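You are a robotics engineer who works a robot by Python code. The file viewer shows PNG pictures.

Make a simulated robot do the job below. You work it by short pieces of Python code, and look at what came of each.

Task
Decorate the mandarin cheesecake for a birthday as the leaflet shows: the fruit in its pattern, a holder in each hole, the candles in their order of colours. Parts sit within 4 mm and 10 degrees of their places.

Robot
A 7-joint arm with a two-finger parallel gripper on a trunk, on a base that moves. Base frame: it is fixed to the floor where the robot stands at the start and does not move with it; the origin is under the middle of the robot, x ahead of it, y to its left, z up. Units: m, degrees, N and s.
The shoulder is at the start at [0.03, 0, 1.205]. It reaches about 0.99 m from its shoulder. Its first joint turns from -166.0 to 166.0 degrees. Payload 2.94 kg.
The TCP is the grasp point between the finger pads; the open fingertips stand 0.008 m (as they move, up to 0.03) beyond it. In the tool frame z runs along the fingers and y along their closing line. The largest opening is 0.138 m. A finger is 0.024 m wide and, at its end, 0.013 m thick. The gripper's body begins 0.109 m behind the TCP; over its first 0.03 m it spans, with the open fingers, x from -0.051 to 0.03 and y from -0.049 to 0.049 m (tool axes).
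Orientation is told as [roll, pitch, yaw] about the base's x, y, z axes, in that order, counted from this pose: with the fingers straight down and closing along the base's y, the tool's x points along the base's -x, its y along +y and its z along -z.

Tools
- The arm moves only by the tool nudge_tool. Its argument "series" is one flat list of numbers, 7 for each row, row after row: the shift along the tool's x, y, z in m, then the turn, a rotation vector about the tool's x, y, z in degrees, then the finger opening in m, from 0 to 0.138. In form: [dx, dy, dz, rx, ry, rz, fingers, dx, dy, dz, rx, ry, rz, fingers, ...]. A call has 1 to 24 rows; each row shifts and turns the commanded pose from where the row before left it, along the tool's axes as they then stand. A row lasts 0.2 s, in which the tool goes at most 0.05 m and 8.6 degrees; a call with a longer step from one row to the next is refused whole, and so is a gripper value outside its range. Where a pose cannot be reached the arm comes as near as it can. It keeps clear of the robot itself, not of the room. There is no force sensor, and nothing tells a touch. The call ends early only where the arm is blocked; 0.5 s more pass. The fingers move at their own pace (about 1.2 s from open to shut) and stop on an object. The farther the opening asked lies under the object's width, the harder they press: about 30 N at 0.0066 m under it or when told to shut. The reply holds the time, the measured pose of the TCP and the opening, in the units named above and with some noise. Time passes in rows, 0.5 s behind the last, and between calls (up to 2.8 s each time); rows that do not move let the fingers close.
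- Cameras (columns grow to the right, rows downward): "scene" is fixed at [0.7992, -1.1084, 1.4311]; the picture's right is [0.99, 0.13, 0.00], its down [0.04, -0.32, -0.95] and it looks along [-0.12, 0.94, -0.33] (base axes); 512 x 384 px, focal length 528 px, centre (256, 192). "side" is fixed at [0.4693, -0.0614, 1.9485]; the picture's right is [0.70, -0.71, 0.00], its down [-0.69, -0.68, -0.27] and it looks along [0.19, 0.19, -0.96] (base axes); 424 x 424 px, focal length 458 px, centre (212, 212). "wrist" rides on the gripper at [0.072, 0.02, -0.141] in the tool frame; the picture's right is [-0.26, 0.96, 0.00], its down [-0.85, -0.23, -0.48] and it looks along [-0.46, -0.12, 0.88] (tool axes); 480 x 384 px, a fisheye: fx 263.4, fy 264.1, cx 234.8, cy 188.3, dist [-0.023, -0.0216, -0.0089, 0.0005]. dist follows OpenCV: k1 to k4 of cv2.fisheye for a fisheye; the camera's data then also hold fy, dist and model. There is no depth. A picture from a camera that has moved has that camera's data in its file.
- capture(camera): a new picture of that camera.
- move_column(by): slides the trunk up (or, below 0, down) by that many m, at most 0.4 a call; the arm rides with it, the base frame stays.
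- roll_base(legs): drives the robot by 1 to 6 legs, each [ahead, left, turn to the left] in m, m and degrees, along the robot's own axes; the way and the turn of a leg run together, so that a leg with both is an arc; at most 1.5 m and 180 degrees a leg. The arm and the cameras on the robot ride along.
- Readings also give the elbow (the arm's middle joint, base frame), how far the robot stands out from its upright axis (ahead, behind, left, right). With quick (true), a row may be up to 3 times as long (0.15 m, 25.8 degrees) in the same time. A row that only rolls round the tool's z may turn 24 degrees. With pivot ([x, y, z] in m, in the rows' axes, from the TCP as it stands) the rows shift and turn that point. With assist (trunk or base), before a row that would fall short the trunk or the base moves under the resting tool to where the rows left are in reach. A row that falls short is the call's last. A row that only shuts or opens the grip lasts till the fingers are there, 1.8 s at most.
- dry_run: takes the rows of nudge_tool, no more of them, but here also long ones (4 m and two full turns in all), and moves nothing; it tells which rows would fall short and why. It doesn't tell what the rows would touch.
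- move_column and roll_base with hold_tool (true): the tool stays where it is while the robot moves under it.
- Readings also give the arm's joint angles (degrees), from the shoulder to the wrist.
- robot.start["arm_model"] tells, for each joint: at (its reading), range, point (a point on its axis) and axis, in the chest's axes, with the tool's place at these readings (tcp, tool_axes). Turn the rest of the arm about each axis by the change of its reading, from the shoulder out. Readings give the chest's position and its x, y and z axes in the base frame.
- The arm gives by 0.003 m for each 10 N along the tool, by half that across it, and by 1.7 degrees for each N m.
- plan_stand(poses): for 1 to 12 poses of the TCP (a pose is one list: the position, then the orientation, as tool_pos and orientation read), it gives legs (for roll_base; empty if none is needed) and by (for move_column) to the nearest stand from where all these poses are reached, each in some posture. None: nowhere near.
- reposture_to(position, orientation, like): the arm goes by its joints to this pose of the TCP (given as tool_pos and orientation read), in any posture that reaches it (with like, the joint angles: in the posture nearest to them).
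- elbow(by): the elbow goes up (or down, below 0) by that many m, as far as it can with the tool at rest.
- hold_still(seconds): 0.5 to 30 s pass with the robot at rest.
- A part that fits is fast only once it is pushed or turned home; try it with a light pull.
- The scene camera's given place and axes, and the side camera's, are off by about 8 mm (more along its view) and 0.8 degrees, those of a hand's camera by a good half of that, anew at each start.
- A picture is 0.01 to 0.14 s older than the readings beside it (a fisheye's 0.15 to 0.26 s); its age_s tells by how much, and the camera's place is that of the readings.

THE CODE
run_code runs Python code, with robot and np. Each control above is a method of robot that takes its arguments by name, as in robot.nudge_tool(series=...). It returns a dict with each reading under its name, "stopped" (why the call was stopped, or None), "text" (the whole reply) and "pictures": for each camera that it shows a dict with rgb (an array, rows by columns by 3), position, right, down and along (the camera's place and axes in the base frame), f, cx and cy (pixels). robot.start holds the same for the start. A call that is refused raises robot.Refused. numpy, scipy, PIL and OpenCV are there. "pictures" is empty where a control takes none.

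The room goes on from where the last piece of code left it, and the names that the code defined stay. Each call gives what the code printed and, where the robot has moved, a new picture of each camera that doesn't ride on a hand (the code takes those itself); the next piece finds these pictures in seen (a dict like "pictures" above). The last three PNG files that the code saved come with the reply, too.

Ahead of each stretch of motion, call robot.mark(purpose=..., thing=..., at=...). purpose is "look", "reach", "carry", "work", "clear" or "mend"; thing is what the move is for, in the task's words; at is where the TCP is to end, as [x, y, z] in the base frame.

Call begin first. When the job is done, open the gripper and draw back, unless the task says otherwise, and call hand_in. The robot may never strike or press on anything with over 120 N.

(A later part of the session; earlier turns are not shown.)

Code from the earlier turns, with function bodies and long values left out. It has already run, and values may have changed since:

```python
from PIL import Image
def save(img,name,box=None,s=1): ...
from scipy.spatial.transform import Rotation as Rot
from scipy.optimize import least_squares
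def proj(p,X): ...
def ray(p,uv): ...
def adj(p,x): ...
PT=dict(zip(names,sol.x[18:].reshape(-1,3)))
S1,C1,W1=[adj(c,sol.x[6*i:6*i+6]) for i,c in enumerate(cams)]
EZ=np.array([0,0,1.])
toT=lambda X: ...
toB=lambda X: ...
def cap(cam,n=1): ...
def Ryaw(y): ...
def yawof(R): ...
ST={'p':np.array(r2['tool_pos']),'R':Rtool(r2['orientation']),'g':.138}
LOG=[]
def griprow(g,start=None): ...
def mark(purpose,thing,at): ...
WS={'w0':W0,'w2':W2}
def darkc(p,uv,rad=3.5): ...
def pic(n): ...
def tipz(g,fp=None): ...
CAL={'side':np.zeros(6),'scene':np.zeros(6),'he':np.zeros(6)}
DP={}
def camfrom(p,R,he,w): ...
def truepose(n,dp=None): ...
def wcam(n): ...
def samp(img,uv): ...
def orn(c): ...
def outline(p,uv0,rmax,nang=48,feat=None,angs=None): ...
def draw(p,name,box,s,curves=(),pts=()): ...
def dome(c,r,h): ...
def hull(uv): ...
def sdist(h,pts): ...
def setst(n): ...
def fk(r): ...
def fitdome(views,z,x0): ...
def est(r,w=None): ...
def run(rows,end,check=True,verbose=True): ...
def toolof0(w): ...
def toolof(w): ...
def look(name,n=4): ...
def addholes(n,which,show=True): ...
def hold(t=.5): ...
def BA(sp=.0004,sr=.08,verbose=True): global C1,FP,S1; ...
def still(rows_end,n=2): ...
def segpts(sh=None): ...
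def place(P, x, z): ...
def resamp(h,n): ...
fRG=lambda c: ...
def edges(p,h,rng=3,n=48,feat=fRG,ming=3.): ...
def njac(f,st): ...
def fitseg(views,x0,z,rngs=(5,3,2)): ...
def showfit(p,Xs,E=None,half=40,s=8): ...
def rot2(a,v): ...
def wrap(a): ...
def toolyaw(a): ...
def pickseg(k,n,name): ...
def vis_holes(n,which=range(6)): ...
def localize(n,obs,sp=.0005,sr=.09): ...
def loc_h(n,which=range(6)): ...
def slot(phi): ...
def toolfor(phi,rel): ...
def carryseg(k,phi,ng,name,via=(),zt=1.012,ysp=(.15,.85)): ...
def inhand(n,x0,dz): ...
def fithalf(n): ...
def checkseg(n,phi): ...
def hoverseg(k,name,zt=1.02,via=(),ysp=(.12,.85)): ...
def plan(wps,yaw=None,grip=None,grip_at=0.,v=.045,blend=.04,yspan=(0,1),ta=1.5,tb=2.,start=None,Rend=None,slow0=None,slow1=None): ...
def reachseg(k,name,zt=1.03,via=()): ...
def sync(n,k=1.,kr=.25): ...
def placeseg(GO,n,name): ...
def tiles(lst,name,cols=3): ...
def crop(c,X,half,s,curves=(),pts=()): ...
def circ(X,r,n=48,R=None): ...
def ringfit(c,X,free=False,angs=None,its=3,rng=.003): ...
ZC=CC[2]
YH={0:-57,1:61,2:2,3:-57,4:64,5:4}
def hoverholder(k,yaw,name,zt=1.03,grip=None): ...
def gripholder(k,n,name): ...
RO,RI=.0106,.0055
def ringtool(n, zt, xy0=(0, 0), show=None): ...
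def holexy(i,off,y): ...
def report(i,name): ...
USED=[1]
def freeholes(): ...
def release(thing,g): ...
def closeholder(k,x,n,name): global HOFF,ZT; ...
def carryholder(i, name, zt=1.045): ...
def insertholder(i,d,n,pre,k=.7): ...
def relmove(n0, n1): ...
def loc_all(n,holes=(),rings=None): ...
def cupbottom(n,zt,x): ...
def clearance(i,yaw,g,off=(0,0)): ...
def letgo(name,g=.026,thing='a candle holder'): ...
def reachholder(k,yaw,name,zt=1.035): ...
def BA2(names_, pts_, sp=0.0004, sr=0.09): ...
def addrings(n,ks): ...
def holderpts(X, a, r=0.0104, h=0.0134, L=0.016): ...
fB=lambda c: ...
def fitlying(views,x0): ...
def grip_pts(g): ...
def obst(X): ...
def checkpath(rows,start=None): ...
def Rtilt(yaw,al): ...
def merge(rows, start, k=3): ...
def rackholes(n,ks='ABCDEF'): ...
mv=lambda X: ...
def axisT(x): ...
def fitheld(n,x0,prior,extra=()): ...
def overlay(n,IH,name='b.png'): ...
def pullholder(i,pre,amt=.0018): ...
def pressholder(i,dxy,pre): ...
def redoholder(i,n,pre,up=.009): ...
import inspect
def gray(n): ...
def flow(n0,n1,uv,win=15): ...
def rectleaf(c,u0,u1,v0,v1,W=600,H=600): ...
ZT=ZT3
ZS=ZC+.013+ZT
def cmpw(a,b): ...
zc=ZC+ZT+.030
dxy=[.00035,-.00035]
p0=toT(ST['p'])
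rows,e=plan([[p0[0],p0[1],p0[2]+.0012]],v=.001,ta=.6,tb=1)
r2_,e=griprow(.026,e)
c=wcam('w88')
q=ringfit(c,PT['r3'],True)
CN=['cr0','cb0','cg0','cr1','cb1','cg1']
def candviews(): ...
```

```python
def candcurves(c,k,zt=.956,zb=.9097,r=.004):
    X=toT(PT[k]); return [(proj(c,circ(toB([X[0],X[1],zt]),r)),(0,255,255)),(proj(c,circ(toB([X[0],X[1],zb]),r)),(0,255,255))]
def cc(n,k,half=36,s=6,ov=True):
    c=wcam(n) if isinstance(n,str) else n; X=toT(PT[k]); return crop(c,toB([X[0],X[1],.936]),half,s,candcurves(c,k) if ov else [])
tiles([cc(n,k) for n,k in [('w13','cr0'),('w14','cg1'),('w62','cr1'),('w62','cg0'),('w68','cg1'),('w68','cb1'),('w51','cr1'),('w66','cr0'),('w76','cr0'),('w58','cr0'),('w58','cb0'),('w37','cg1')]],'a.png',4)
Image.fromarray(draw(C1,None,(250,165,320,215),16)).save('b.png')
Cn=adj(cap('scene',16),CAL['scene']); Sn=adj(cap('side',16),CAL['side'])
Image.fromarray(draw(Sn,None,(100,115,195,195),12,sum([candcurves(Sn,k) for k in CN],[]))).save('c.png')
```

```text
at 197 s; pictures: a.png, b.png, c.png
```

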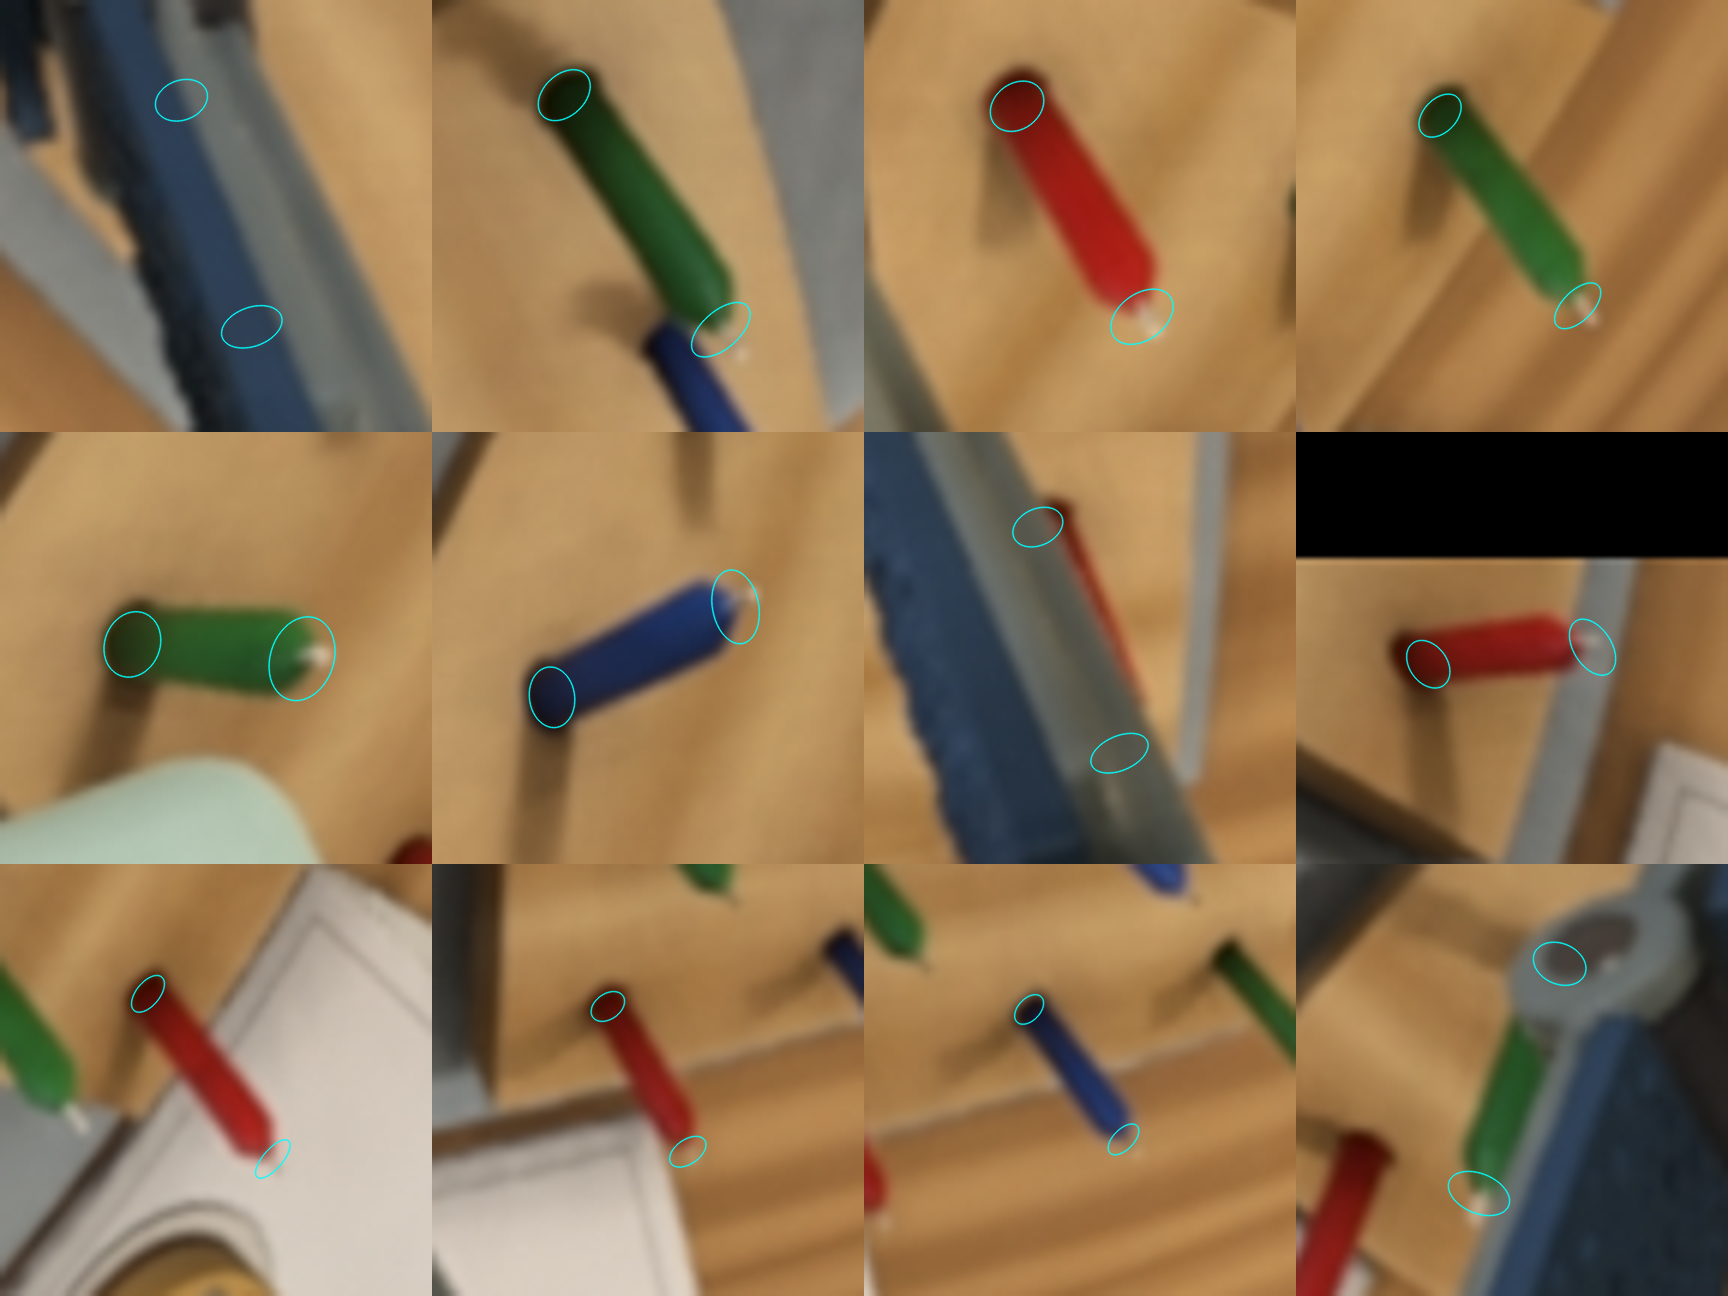

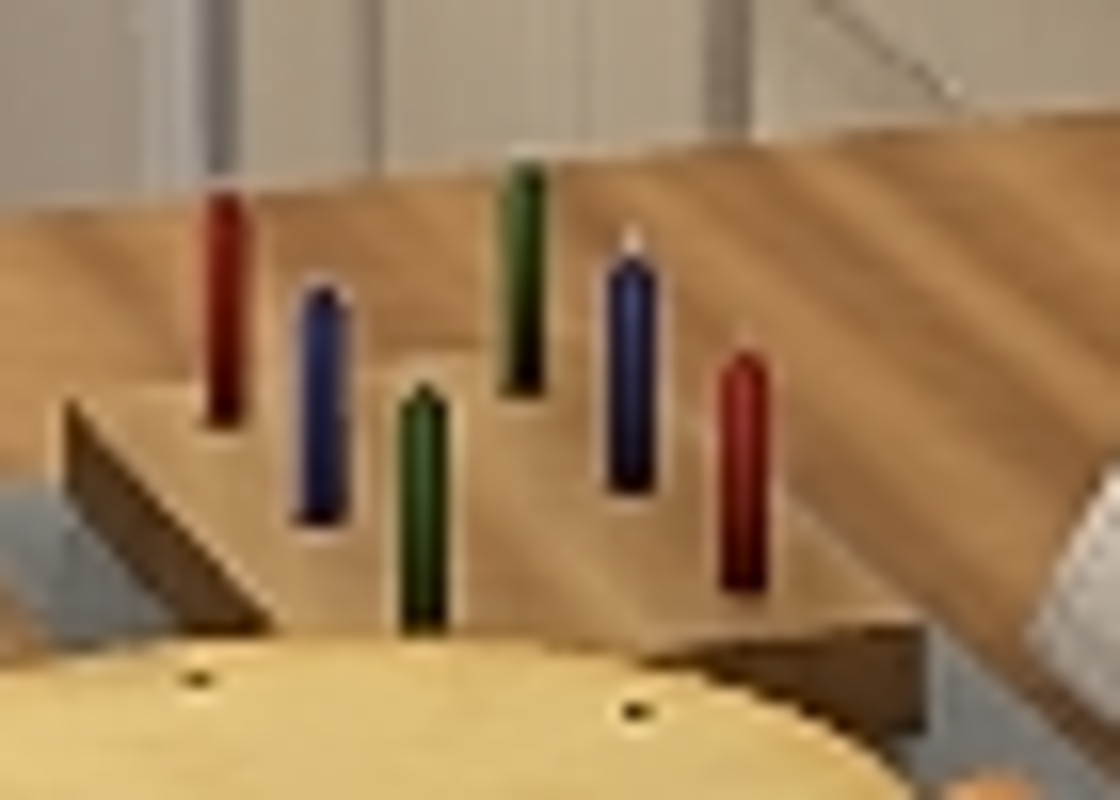

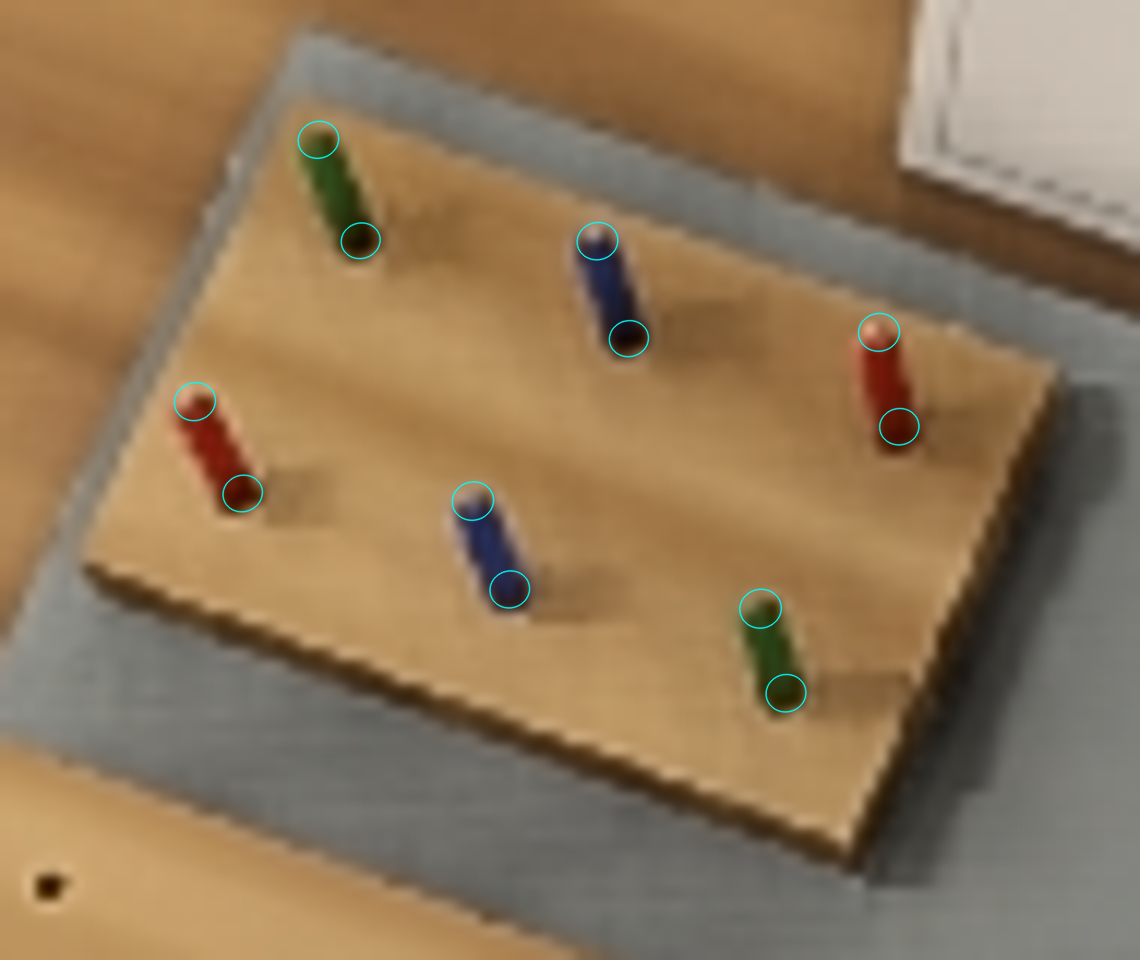

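```python
def rayv(c,uv):
    out=[]
    for q in np.atleast_2d(uv):
        r=ray(c,q); d=r[1] if isinstance(r,tuple) else r; d=np.ravel(d); out.append(d/np.linalg.norm(d))
    return np.array(out)
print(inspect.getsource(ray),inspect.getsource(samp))
def cedges(c,B,A,ss,r=.004,win=.0022):
    # side edges of a cylinder with foot B and unit axis A, at the lengths ss; returns (uv,side,s)
    out=[]
    for s in ss:
        X=B+A*s; v=X-c['position']; nrm=np.cross(v,A); nrm/=np.linalg.norm(nrm)
        tt=np.arange(-.009,.00901,.0001); uv=proj(c,X+tt[:,None]*nrm)
        if uv.min()<3 or uv[:,0].max()>c['rgb'].shape[1]-3 or uv[:,1].max()>c['rgb'].shape[0]-3: continue
        b=samp(c['rgb'],uv); px=np.linalg.norm(uv[-1]-uv[0])/18.   # px per mm
        for sd in(-1,1):
            ins=b[np.abs(tt-sd*(r-min(.0035,.0022/px+.0005)))<.0003].mean(0); o=np.abs(tt-sd*(r+.0022/px+.0008))<.0004; outs=b[o].mean(0)
            dv=ins-outs
            if np.linalg.norm(dv)<35: continue
            a=(b-outs)@dv/(dv@dv); m=np.where(np.abs(tt-sd*r)<win)[0]; m=m if sd>0 else m[::-1]
            k=np.where((a[m][:-1]>=.5)&(a[m][1:]<.5))[0]
            if len(k)!=1: continue
            i,j=m[k[0]],m[k[0]+1]; f=(a[i]-.5)/(a[i]-a[j]); out.append((uv[i]*(1-f)+uv[j]*f,sd,s,ins))
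    return out
def cres(c,E,B,A,r):
    d=np.array([e[4] for e in E]); nrm=np.cross(d,A); nrm/=np.linalg.norm(nrm,axis=1)[:,None]
    return (nrm@(c['position']-B))-np.array([e[1] for e in E])*r
def iscol(v,k):
    r,g,b=v; return {'r':r>1.9*g and r>1.9*b,'g':g>1.15*r and g>1.3*b,'b':b>1.25*r and b>1.35*g}[k[1]]
ZK=.9097
CP={'cr0':[.7846,.0120],'cb0':[.7844,.0719],'cg0':[.7842,.1318],'cr1':[.7243,.1316],'cb1':[.7245,.0717],'cg1':[.7247,.0118]}
CO=[]
for n in ['w2','w13','w14','w19','w20','w33','w36','w40','w46','w58','w61','w62','w63','w64','w66','w67','w68','w70','w71','w75','w76','w77']:
    c=wcam(n)
    for k in CN:
        B=toB(CP[k]+[ZK]); 
        if np.linalg.norm(B-c['position'])>.36: continue
        E=[e for e in cedges(c,B,EZ,np.arange(.007,.0381,.002)) if iscol(e[3],k)]
        ss=set(e[2] for e in E if e[1]>0)&set(e[2] for e in E if e[1]<0); E=[e for e in E if e[2] in ss]
        if len(E)>=16:
            E=[e+(rayv(c,e[0])[0],) for e in E]; r=cres(c,E,B,EZ,0); sd=np.array([e[1] for e in E]); s=np.array([e[2] for e in E])
            M=np.c_[np.ones(len(s)),(s-.025),sd]; x=np.linalg.lstsq(M,r,rcond=None)[0]; v=toT(np.cross(B-c['position'],EZ)); v=v[:2]/np.linalg.norm(v[:2])
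            CO.append((n,k,v,x)); print(n,k,len(E),'dir',v.round(2),'off %.2f mm tilt %.1f deg r %.2f rms %.2f'%(x[0]*1e3,np.degrees(x[1]),x[2]*1e3,np.std(r-M@x)*1e3))
```

```text
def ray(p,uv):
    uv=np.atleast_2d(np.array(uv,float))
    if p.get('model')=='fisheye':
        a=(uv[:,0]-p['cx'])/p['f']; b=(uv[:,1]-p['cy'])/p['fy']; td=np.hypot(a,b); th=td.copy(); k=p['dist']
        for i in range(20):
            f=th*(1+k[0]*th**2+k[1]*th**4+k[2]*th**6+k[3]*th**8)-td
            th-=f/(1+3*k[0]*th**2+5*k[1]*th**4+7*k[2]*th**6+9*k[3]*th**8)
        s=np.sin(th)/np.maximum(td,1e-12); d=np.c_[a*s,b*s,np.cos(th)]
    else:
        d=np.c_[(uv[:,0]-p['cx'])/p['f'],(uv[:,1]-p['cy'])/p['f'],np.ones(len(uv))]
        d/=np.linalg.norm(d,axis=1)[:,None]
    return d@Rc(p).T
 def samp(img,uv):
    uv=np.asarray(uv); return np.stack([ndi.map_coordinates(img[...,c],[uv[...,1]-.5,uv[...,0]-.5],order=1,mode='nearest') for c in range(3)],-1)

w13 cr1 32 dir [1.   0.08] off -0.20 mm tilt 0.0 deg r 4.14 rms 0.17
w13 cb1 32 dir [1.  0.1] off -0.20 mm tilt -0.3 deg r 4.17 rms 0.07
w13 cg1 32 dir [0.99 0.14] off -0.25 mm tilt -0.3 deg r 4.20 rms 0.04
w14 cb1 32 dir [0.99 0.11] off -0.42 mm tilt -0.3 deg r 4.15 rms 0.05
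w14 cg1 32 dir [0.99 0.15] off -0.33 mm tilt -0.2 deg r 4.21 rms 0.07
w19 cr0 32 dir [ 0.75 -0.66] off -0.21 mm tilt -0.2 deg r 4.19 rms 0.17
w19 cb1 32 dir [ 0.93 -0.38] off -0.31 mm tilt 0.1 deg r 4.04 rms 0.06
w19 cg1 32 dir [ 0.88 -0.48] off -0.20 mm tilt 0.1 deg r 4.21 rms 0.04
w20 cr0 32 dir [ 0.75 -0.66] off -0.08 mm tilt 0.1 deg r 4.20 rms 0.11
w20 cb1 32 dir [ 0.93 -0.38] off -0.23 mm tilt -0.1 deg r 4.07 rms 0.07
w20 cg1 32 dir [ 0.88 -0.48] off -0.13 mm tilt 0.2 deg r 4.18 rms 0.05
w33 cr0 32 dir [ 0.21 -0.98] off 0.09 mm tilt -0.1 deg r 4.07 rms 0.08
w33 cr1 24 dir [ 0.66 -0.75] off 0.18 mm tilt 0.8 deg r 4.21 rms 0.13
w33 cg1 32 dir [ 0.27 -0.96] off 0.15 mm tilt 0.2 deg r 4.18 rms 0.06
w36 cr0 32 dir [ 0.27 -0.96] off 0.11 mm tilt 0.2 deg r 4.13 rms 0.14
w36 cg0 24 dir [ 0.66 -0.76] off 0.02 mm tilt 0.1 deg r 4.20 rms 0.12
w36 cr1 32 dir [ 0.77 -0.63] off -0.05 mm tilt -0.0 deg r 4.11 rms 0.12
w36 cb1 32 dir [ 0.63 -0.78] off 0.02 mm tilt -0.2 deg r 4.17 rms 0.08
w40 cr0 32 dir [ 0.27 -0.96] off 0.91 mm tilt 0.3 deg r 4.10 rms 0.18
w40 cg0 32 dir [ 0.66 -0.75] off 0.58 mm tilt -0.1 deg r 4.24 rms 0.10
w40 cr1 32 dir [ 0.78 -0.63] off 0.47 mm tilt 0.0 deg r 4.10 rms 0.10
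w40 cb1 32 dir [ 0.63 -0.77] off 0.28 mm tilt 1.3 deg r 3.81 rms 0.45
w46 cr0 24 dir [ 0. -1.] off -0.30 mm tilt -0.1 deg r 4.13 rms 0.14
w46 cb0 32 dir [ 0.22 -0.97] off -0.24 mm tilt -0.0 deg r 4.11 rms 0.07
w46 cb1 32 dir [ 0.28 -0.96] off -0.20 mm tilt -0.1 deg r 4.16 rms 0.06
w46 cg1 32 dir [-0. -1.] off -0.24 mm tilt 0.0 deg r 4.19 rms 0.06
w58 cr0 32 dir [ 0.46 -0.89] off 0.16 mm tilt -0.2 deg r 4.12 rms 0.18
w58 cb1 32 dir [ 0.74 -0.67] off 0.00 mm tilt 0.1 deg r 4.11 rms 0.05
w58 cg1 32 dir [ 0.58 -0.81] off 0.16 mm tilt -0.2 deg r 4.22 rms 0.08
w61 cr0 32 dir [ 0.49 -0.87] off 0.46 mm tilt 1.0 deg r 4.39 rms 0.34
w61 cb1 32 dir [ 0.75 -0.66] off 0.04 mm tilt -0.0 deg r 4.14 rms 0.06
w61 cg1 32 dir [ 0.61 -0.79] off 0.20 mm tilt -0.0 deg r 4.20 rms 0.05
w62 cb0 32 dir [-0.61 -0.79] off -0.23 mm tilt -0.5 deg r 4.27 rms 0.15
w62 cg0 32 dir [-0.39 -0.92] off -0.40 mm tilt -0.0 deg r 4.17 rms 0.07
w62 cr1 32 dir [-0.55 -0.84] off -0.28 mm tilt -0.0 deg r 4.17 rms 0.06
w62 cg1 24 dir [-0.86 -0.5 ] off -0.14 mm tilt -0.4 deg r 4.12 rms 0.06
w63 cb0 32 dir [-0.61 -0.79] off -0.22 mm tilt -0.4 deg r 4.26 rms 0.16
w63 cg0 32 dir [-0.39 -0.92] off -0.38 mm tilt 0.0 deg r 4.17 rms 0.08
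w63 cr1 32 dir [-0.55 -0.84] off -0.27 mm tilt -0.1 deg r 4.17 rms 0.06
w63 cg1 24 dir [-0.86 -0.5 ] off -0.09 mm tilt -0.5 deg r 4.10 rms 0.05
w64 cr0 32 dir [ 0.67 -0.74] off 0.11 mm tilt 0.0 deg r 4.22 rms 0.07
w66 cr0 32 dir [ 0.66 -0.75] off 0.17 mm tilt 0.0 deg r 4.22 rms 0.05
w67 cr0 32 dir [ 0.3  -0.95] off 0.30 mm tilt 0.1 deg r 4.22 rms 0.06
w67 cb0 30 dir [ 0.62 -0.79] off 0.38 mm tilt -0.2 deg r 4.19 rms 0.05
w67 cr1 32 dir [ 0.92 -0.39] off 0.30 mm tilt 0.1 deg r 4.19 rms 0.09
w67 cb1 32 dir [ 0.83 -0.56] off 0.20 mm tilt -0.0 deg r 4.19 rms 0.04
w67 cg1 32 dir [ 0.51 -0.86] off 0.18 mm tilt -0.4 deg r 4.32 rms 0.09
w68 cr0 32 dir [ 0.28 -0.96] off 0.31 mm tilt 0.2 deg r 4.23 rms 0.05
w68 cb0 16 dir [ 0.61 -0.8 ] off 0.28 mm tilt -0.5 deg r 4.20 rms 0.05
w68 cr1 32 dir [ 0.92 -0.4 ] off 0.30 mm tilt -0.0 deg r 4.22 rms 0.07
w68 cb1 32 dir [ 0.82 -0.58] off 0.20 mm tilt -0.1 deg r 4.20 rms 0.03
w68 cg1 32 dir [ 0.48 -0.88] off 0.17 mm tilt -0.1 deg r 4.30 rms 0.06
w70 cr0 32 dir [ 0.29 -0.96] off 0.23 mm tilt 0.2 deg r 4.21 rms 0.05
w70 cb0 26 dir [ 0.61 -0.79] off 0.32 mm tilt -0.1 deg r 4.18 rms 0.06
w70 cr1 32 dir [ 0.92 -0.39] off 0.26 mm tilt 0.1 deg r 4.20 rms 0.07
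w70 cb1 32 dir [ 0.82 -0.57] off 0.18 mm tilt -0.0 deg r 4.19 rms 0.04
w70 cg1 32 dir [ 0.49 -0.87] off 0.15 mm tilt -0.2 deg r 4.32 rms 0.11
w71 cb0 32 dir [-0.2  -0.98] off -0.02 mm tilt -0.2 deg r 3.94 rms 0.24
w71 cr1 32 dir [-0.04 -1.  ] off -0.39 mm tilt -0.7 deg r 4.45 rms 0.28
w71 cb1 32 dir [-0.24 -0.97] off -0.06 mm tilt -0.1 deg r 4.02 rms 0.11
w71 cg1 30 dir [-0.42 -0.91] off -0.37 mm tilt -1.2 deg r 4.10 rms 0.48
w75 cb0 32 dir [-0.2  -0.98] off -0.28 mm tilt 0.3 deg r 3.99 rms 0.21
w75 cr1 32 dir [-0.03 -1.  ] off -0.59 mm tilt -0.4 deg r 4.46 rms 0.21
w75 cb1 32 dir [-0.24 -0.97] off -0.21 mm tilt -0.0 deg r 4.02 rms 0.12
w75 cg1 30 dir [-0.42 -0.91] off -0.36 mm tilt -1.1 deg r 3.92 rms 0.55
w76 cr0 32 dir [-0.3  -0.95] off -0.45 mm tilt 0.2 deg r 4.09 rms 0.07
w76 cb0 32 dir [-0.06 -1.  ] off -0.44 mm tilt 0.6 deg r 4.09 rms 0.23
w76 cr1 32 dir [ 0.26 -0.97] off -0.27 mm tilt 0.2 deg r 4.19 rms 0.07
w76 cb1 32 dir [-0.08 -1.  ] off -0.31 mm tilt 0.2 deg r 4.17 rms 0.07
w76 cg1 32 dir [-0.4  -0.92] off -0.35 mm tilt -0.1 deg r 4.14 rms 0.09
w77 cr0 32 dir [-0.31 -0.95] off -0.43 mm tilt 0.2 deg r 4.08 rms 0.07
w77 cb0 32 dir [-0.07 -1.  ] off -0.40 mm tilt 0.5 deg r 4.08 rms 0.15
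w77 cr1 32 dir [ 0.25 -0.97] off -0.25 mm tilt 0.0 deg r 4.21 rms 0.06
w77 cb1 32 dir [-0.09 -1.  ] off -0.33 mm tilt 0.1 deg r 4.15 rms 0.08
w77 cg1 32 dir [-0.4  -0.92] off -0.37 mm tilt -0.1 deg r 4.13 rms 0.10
at 197 s; pictures: none, as the robot has not moved
```

```python
YC=-16.; ZGC=.935+tipz(.007); GC=.0035; GOC=.024
sync('w88',.5,.3); p0=toT(ST['p']); k='cr0'; q=CP[k]
rows,e=still(plan([[p0[0],p0[1],1.04],[q[0],q[1],1.03],[q[0],q[1],ZGC]],yaw=YC,v=.04,blend=[(.025,.05),(.05,.035)],yspan=(.035,-.06),ta=1.5,tb=2.5,slow0=(.012,.012),slow1=(.02,.012)),2)
print(len(rows),ZGC); checkpath(rows)
mark('reach','a red candle',[q[0],q[1],ZGC]); run(rows,e); look('w90')
def candfit(n,k,B=None,ss=np.arange(.004,.0381,.002),verbose=True):
    c=wcam(n); B=toB(CP[k]+[ZK]) if B is None else B
    E=[e for e in cedges(c,B,EZ,ss) if iscol(e[3],k)]
    return [e+(rayv(c,e[0])[0],) for e in E]
c=wcam('w90'); save(c['rgb'],'a.png',None,2); tiles([cc('w90',k) for k in CN],'b.png',3)
```

```text
18 0.9633670573532422
cake [0, 5, 21, 28, 29, 28, 36, 39, 58, 84, 112, 117, 112, 110, 109, 109, 109, 109]
cand [230, 231, 235, 215, 181, 147, 113, 81, 56, 47, 35, 13, 7, 7, 7, 7, 7, 7]
rack [194, 197, 204, 194, 169, 145, 127, 118, 118, 124, 131, 125, 117, 114, 111, 111, 111, 111]
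leaf [246, 251, 261, 255, 235, 214, 193, 172, 151, 131, 108, 87, 78, 73, 69, 68, 68, 68]
t 200.4 rows 18 at [0.784  0.0107 0.9616] yaw -16.1 err mm [-0.6 -1.3 -1.7] deg [-0.11  0.1  -0.06] w 0.0264 J [-12.4, 52.4, 14.1, 72.5, -13.4, 56.9, 43.7]
at 200 s; pictures: scene, side, a.png, b.png
```

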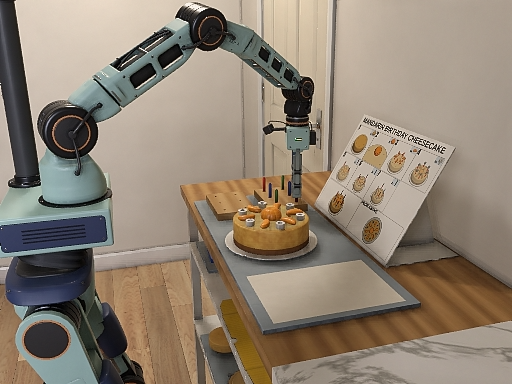

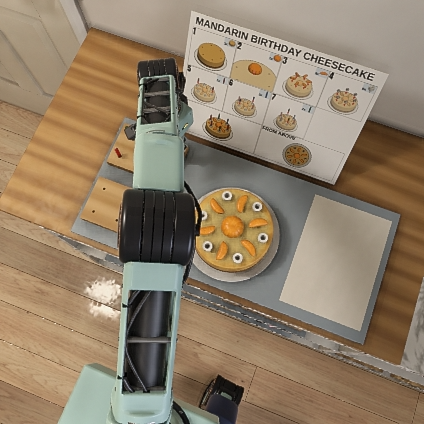

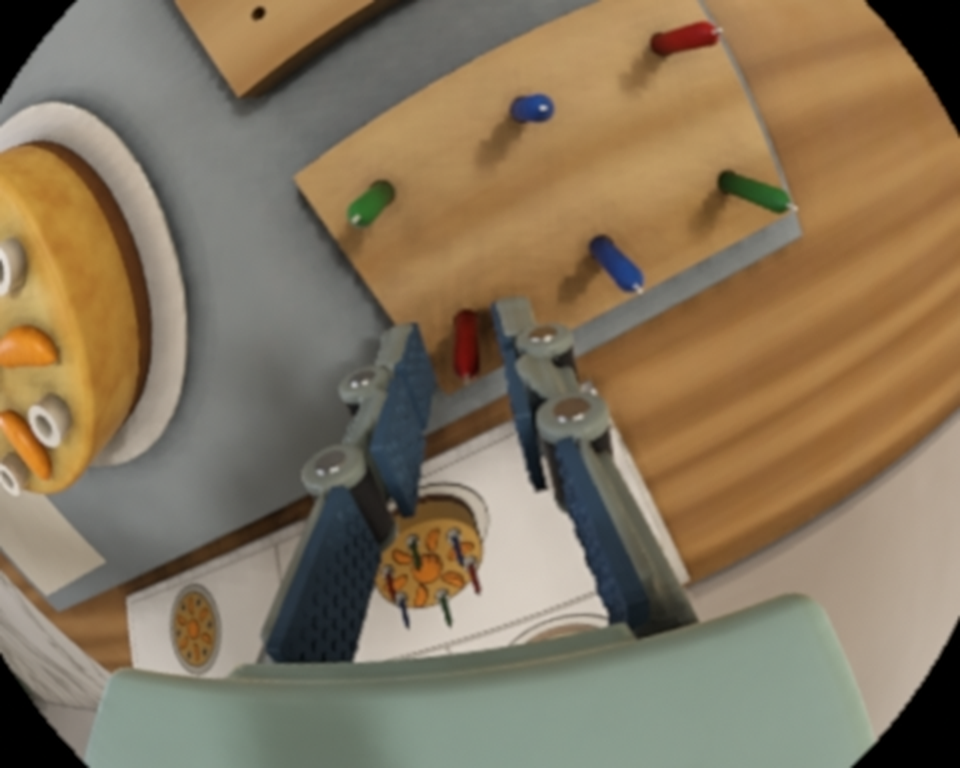

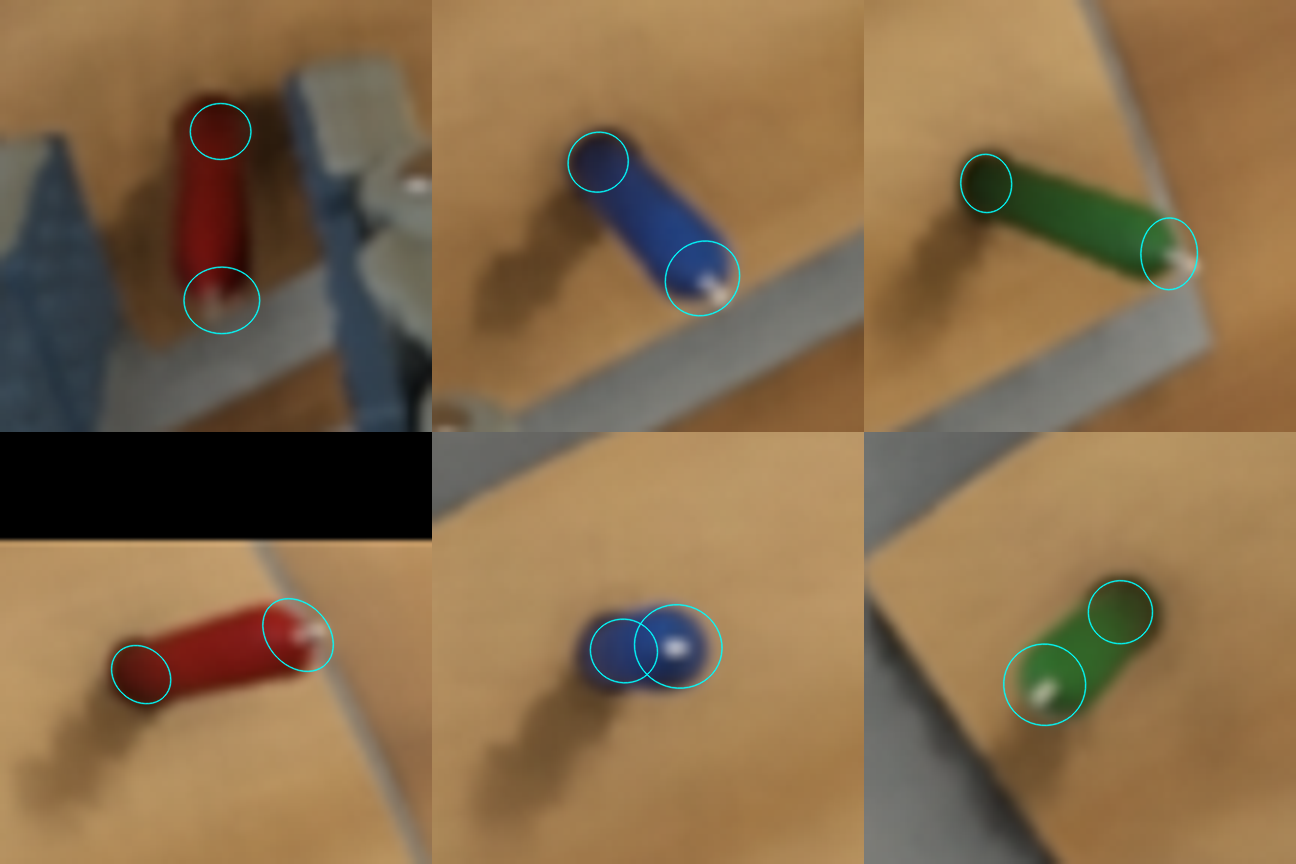

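```python
for k in CN: PT[k]=toB(CP[k]+[.9555])
INRACK=list(CN); RC=.00418
def loc_rack(n,ks=None,sp=.0006,sr=.09):
    ks=INRACK if ks is None else ks; p0,R0=toolof(WS[n]); DP[n]=np.zeros(6)
    for it in range(2):
        c=wcam(n); Es={}
        for k in ks:
            B=toB(CP[k]+[ZK]); v=B+EZ*.02-c['position']
            if np.degrees(np.arccos(-v[2]/np.linalg.norm(v)))<9: continue
            E=[e for e in cedges(c,B,EZ,np.arange(.012,.0361,.002)) if iscol(e[3],k)]
            ss=set(e[2] for e in E if e[1]>0)&set(e[2] for e in E if e[1]<0); E=[e for e in E if e[2] in ss]
            if len(E)>=10: Es[k]=E
        obs=[]
        for k in ('kA','kB','kC'):
            uv=proj(c,PT[k])[0]
        def f(x):
            c=camfrom(p0+x[:3],Rot.from_rotvec(x[3:6]).as_matrix()@R0,CAL['he'],WS[n]); out=[]
            for k,E in Es.items():
                d=ray(c,np.array([e[0] for e in E])); nrm=np.cross(d,EZ); nrm/=np.linalg.norm(nrm,axis=1)[:,None]
                r=nrm@(c['position']-toB(CP[k]+[ZK]))-np.array([e[1] for e in E])*RC; out.append(r/.00015/np.sqrt(len(E)/2))
            return np.r_[np.concatenate(out),x[:3]/sp,x[3:]/np.radians(sr)]
        s=least_squares(f,DP[n],x_scale=.001,loss='soft_l1',f_scale=2); DP[n]=s.x
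    print(n,'uses',{k:len(E) for k,E in Es.items()},'dp mm',(toT(s.x[:3])*1e3).round(2),'deg',np.degrees(s.x[3:]).round(2),'rms %.2f'%np.sqrt(np.mean(s.fun[:-6]**2)))
def candintool(n,k):
    p,R=truepose(n); B=toB(CP[k]+[.943]); x=R.T@(B-p); print(k,'in tool mm',(x*1e3).round(2),'tilt',np.degrees(toT(R[:,2])[:2]).round(2),'tcp',toT(p)); return x
loc_rack('w90'); x=candintool('w90','cr0')
c=wcam('w90'); B=toB(CP['cr0']+[ZK]); E=[e+(rayv(c,e[0])[0],) for e in cedges(c,B,EZ,np.arange(.012,.0361,.002))]; print((cres(c,E,B,EZ,RC)*1e3).round(2))
tiles([cc('w90',k) for k in CN],'b.png',3)
Image.fromarray(rectleaf(c,0,.5,.62,1,900,600)).save('a.png')
```

```text
w90 uses {'cr0': 16, 'cb0': 26, 'cg0': 26, 'cr1': 26, 'cg1': 26} dp mm [-0.6   0.35 -0.  ] deg [0.03 0.01 0.03] rms 0.33
cr0 in tool mm [-1.35  1.35 18.58] tilt [-0.11 -0.14] tcp [0.783  0.0111 0.9616]
[ 0.54  0.61  0.65  0.6   0.33  0.06 -0.04 -0.05 -0.04  0.12  0.01  0.1   0.04 -0.05 -0.04 -0.15 -0.09 -0.22 -0.16 -0.19 -0.2 ]
at 200 s; pictures: b.png, a.png
```

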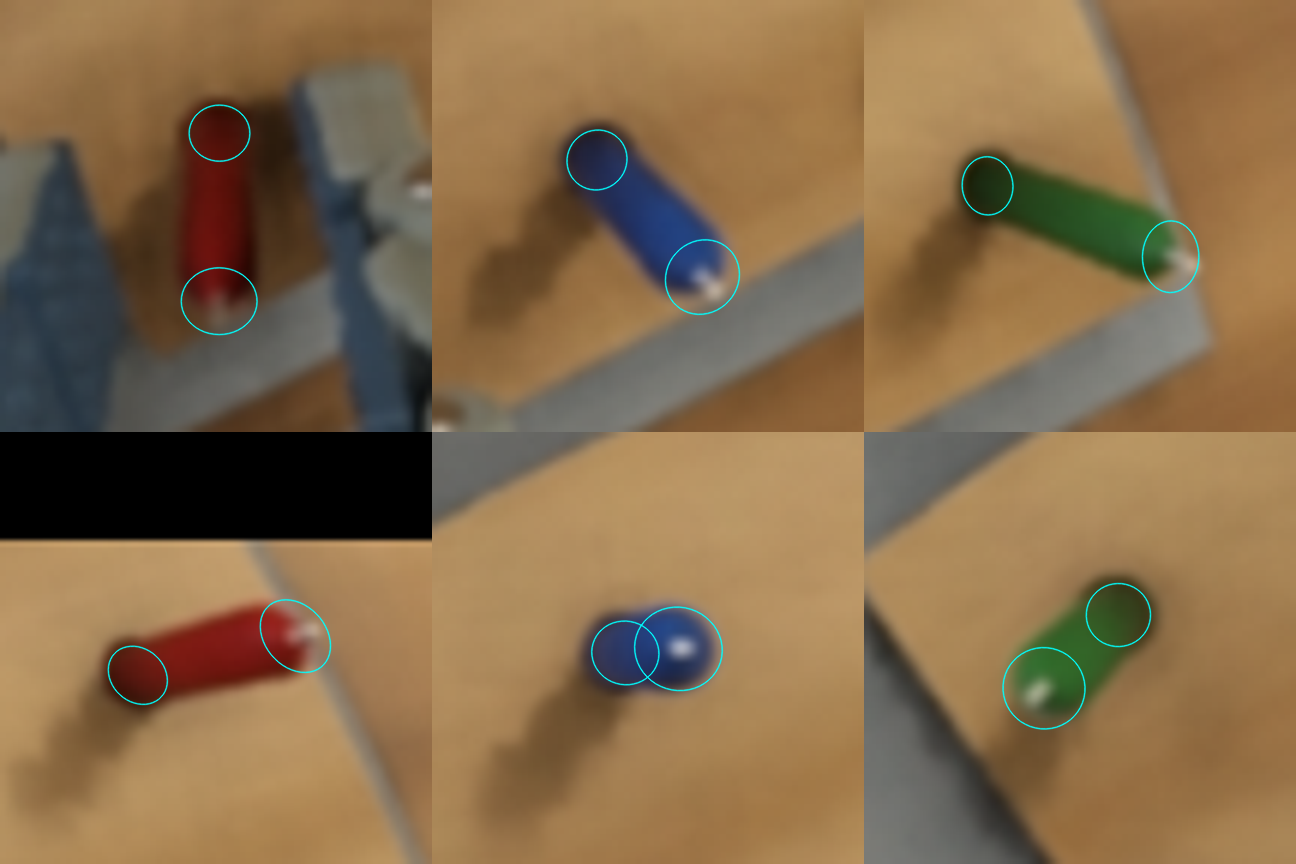

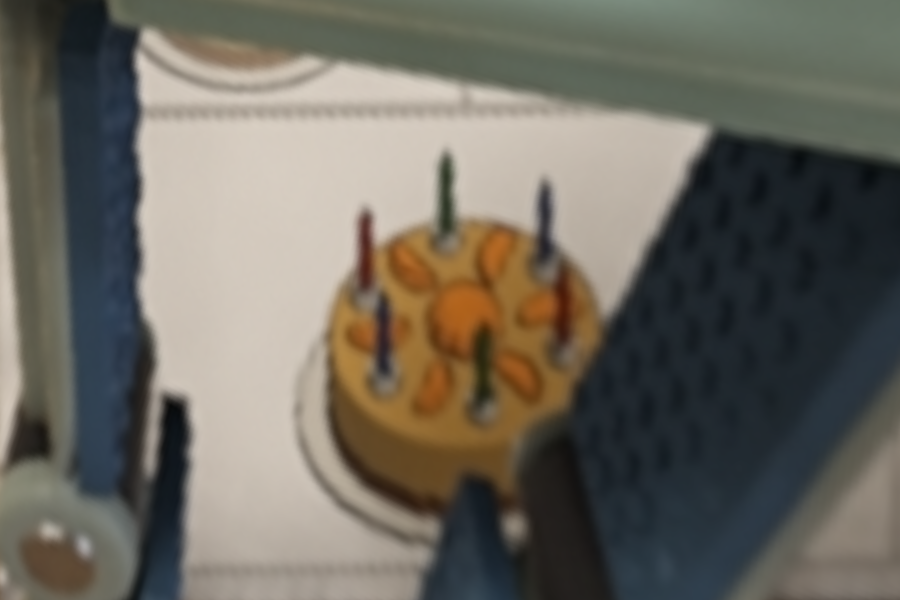

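```python
def closeon(n,k,x,gain=1.,dz=0.):
    p,R=truepose(n); d=toT(R@np.array([x[0]*.7,x[1]-.0002,0]))*gain; p0=toT(ST['p'])
    rows,e=plan([[p0[0]+d[0],p0[1]+d[1],p0[2]+dz]],v=.004,ta=.6,tb=.6); r2_,e=griprow(GC,e); run(rows+r2_,e)
closeon('w90','cr0',x,1.,.0007); INRACK.remove('cr0'); look('w91'); loc_rack('w91'); x=candintool('w91','cr0'); print(LOG[-1]['chest axes'])
c=wcam('w91'); save(c['rgb'],'a.png',None,2); Cn=adj(cap('scene',8),CAL['scene'])
tiles([cc('w91','cr0',36,10),cc(Cn,'cr0',24,15)],'b.png',2)
```

```text
t 201.6 rows 2 at [0.785  0.0121 0.9626] yaw -16.1 err mm [-0.8 -0.7 -1.5] deg [-0.1   0.06 -0.06] w 0.0086 J [-12.5, 52.6, 14.1, 72.0, -13.4, 57.1, 43.7]  
w91 uses {'cb0': 26, 'cg0': 26, 'cr1': 26, 'cg1': 26} dp mm [-0.33 -0.19  0.  ] deg [-0.    0.   -0.01] rms 0.16
cr0 in tool mm [-0.5  -0.21 19.39] tilt [-0.14 -0.13] tcp [0.7842 0.0124 0.9624]
[[0.9223, 0.3865, 0.0], [-0.3865, 0.9223, 0.0], [0.0, 0.0, 1.0]]
at 202 s; pictures: scene, side, a.png, b.png
```

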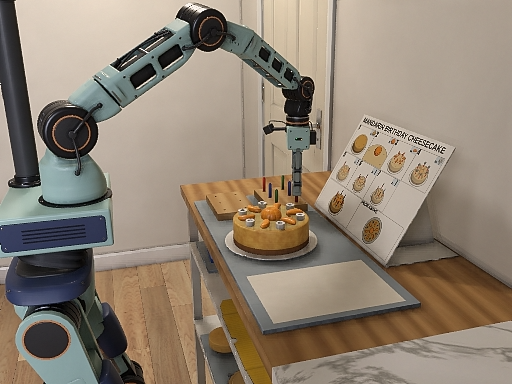

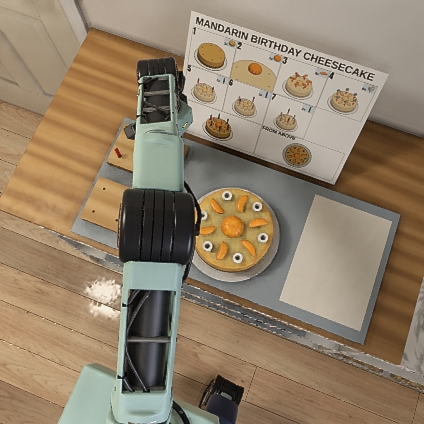

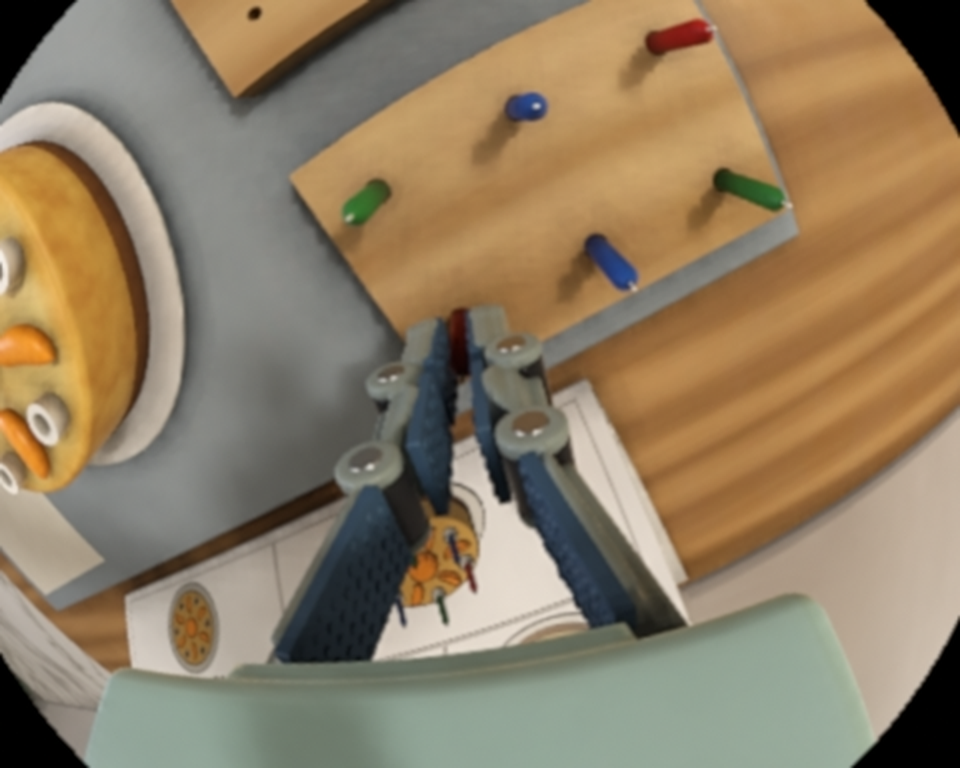

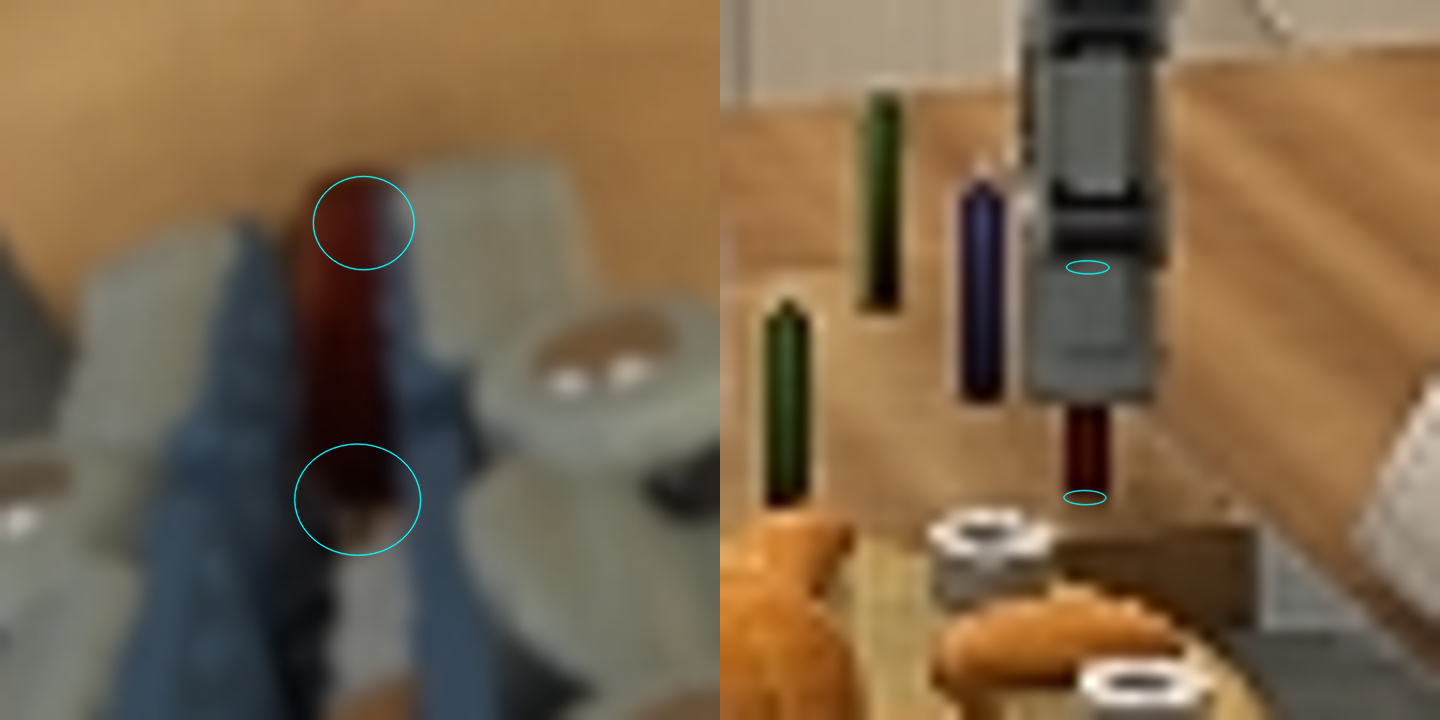

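```python
HX={}; p,R=truepose('w91'); HX['cr0']=dict(xy=np.array([x[0],.0002]),zr=toT(p)[2]-ZK)
sync('w91',.3,.3); p0=toT(ST['p']); tg=toT(PT['r2']-Ryaw(YC)@np.r_[HX['cr0']['xy'],0]); print(tg,HX)
rows,e=still(plan([[p0[0],p0[1],1.078],[tg[0],tg[1],1.078],[tg[0],tg[1],1.047]],yaw=YC,v=.04,blend=[(.04,.06),(.05,.025)],ta=1.5,tb=2.5,slow0=(.022,.0055),slow1=(.012,.01)),2)
print(len(rows)); mark('carry','a red candle',[tg[0],tg[1],1.02]); run(rows,e); look('w92'); loc_all('w92')
c=wcam('w92'); save(c['rgb'],'a.png',None,2); Cn=adj(cap('scene',8),CAL['scene']); p,R=truepose('w92')
cv_=lambda c:[(proj(c,circ(p+R@np.r_[HX['cr0']['xy'],HX['cr0']['zr']+dz],.004)),(0,255,255)) for dz in(0,.01)]+[(proj(c,circ(PT['r2'],RI)),(0,255,0))]
tiles([crop(c,PT['r2']+EZ*.01,30,12,cv_(c)),crop(Cn,PT['r2']+EZ*.025,24,15,cv_(Cn))],'b.png',2)
```

```text
[ 0.6444 -0.2597  0.9676] {'cr0': {'xy': array([-0.0005,  0.0002]), 'zr': np.float64(0.0526877336386834)}}
22
t 206.1 rows 22 at [ 0.6453 -0.2613  1.0467] yaw -16.0 err mm [ 0.9 -1.6 -0.3] deg [-0.11  0.08 -0.05] w 0.0086 J [18.4, 21.5, 12.9, 111.3, -6.5, 48.0, 13.1]  
w92 uses ['r1', 'r4', 'r5', 'r0', 'r3'] dp mm [ 0.14  0.56 -0.06] rms 0.65
at 206 s; pictures: scene, side, a.png, b.png
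```

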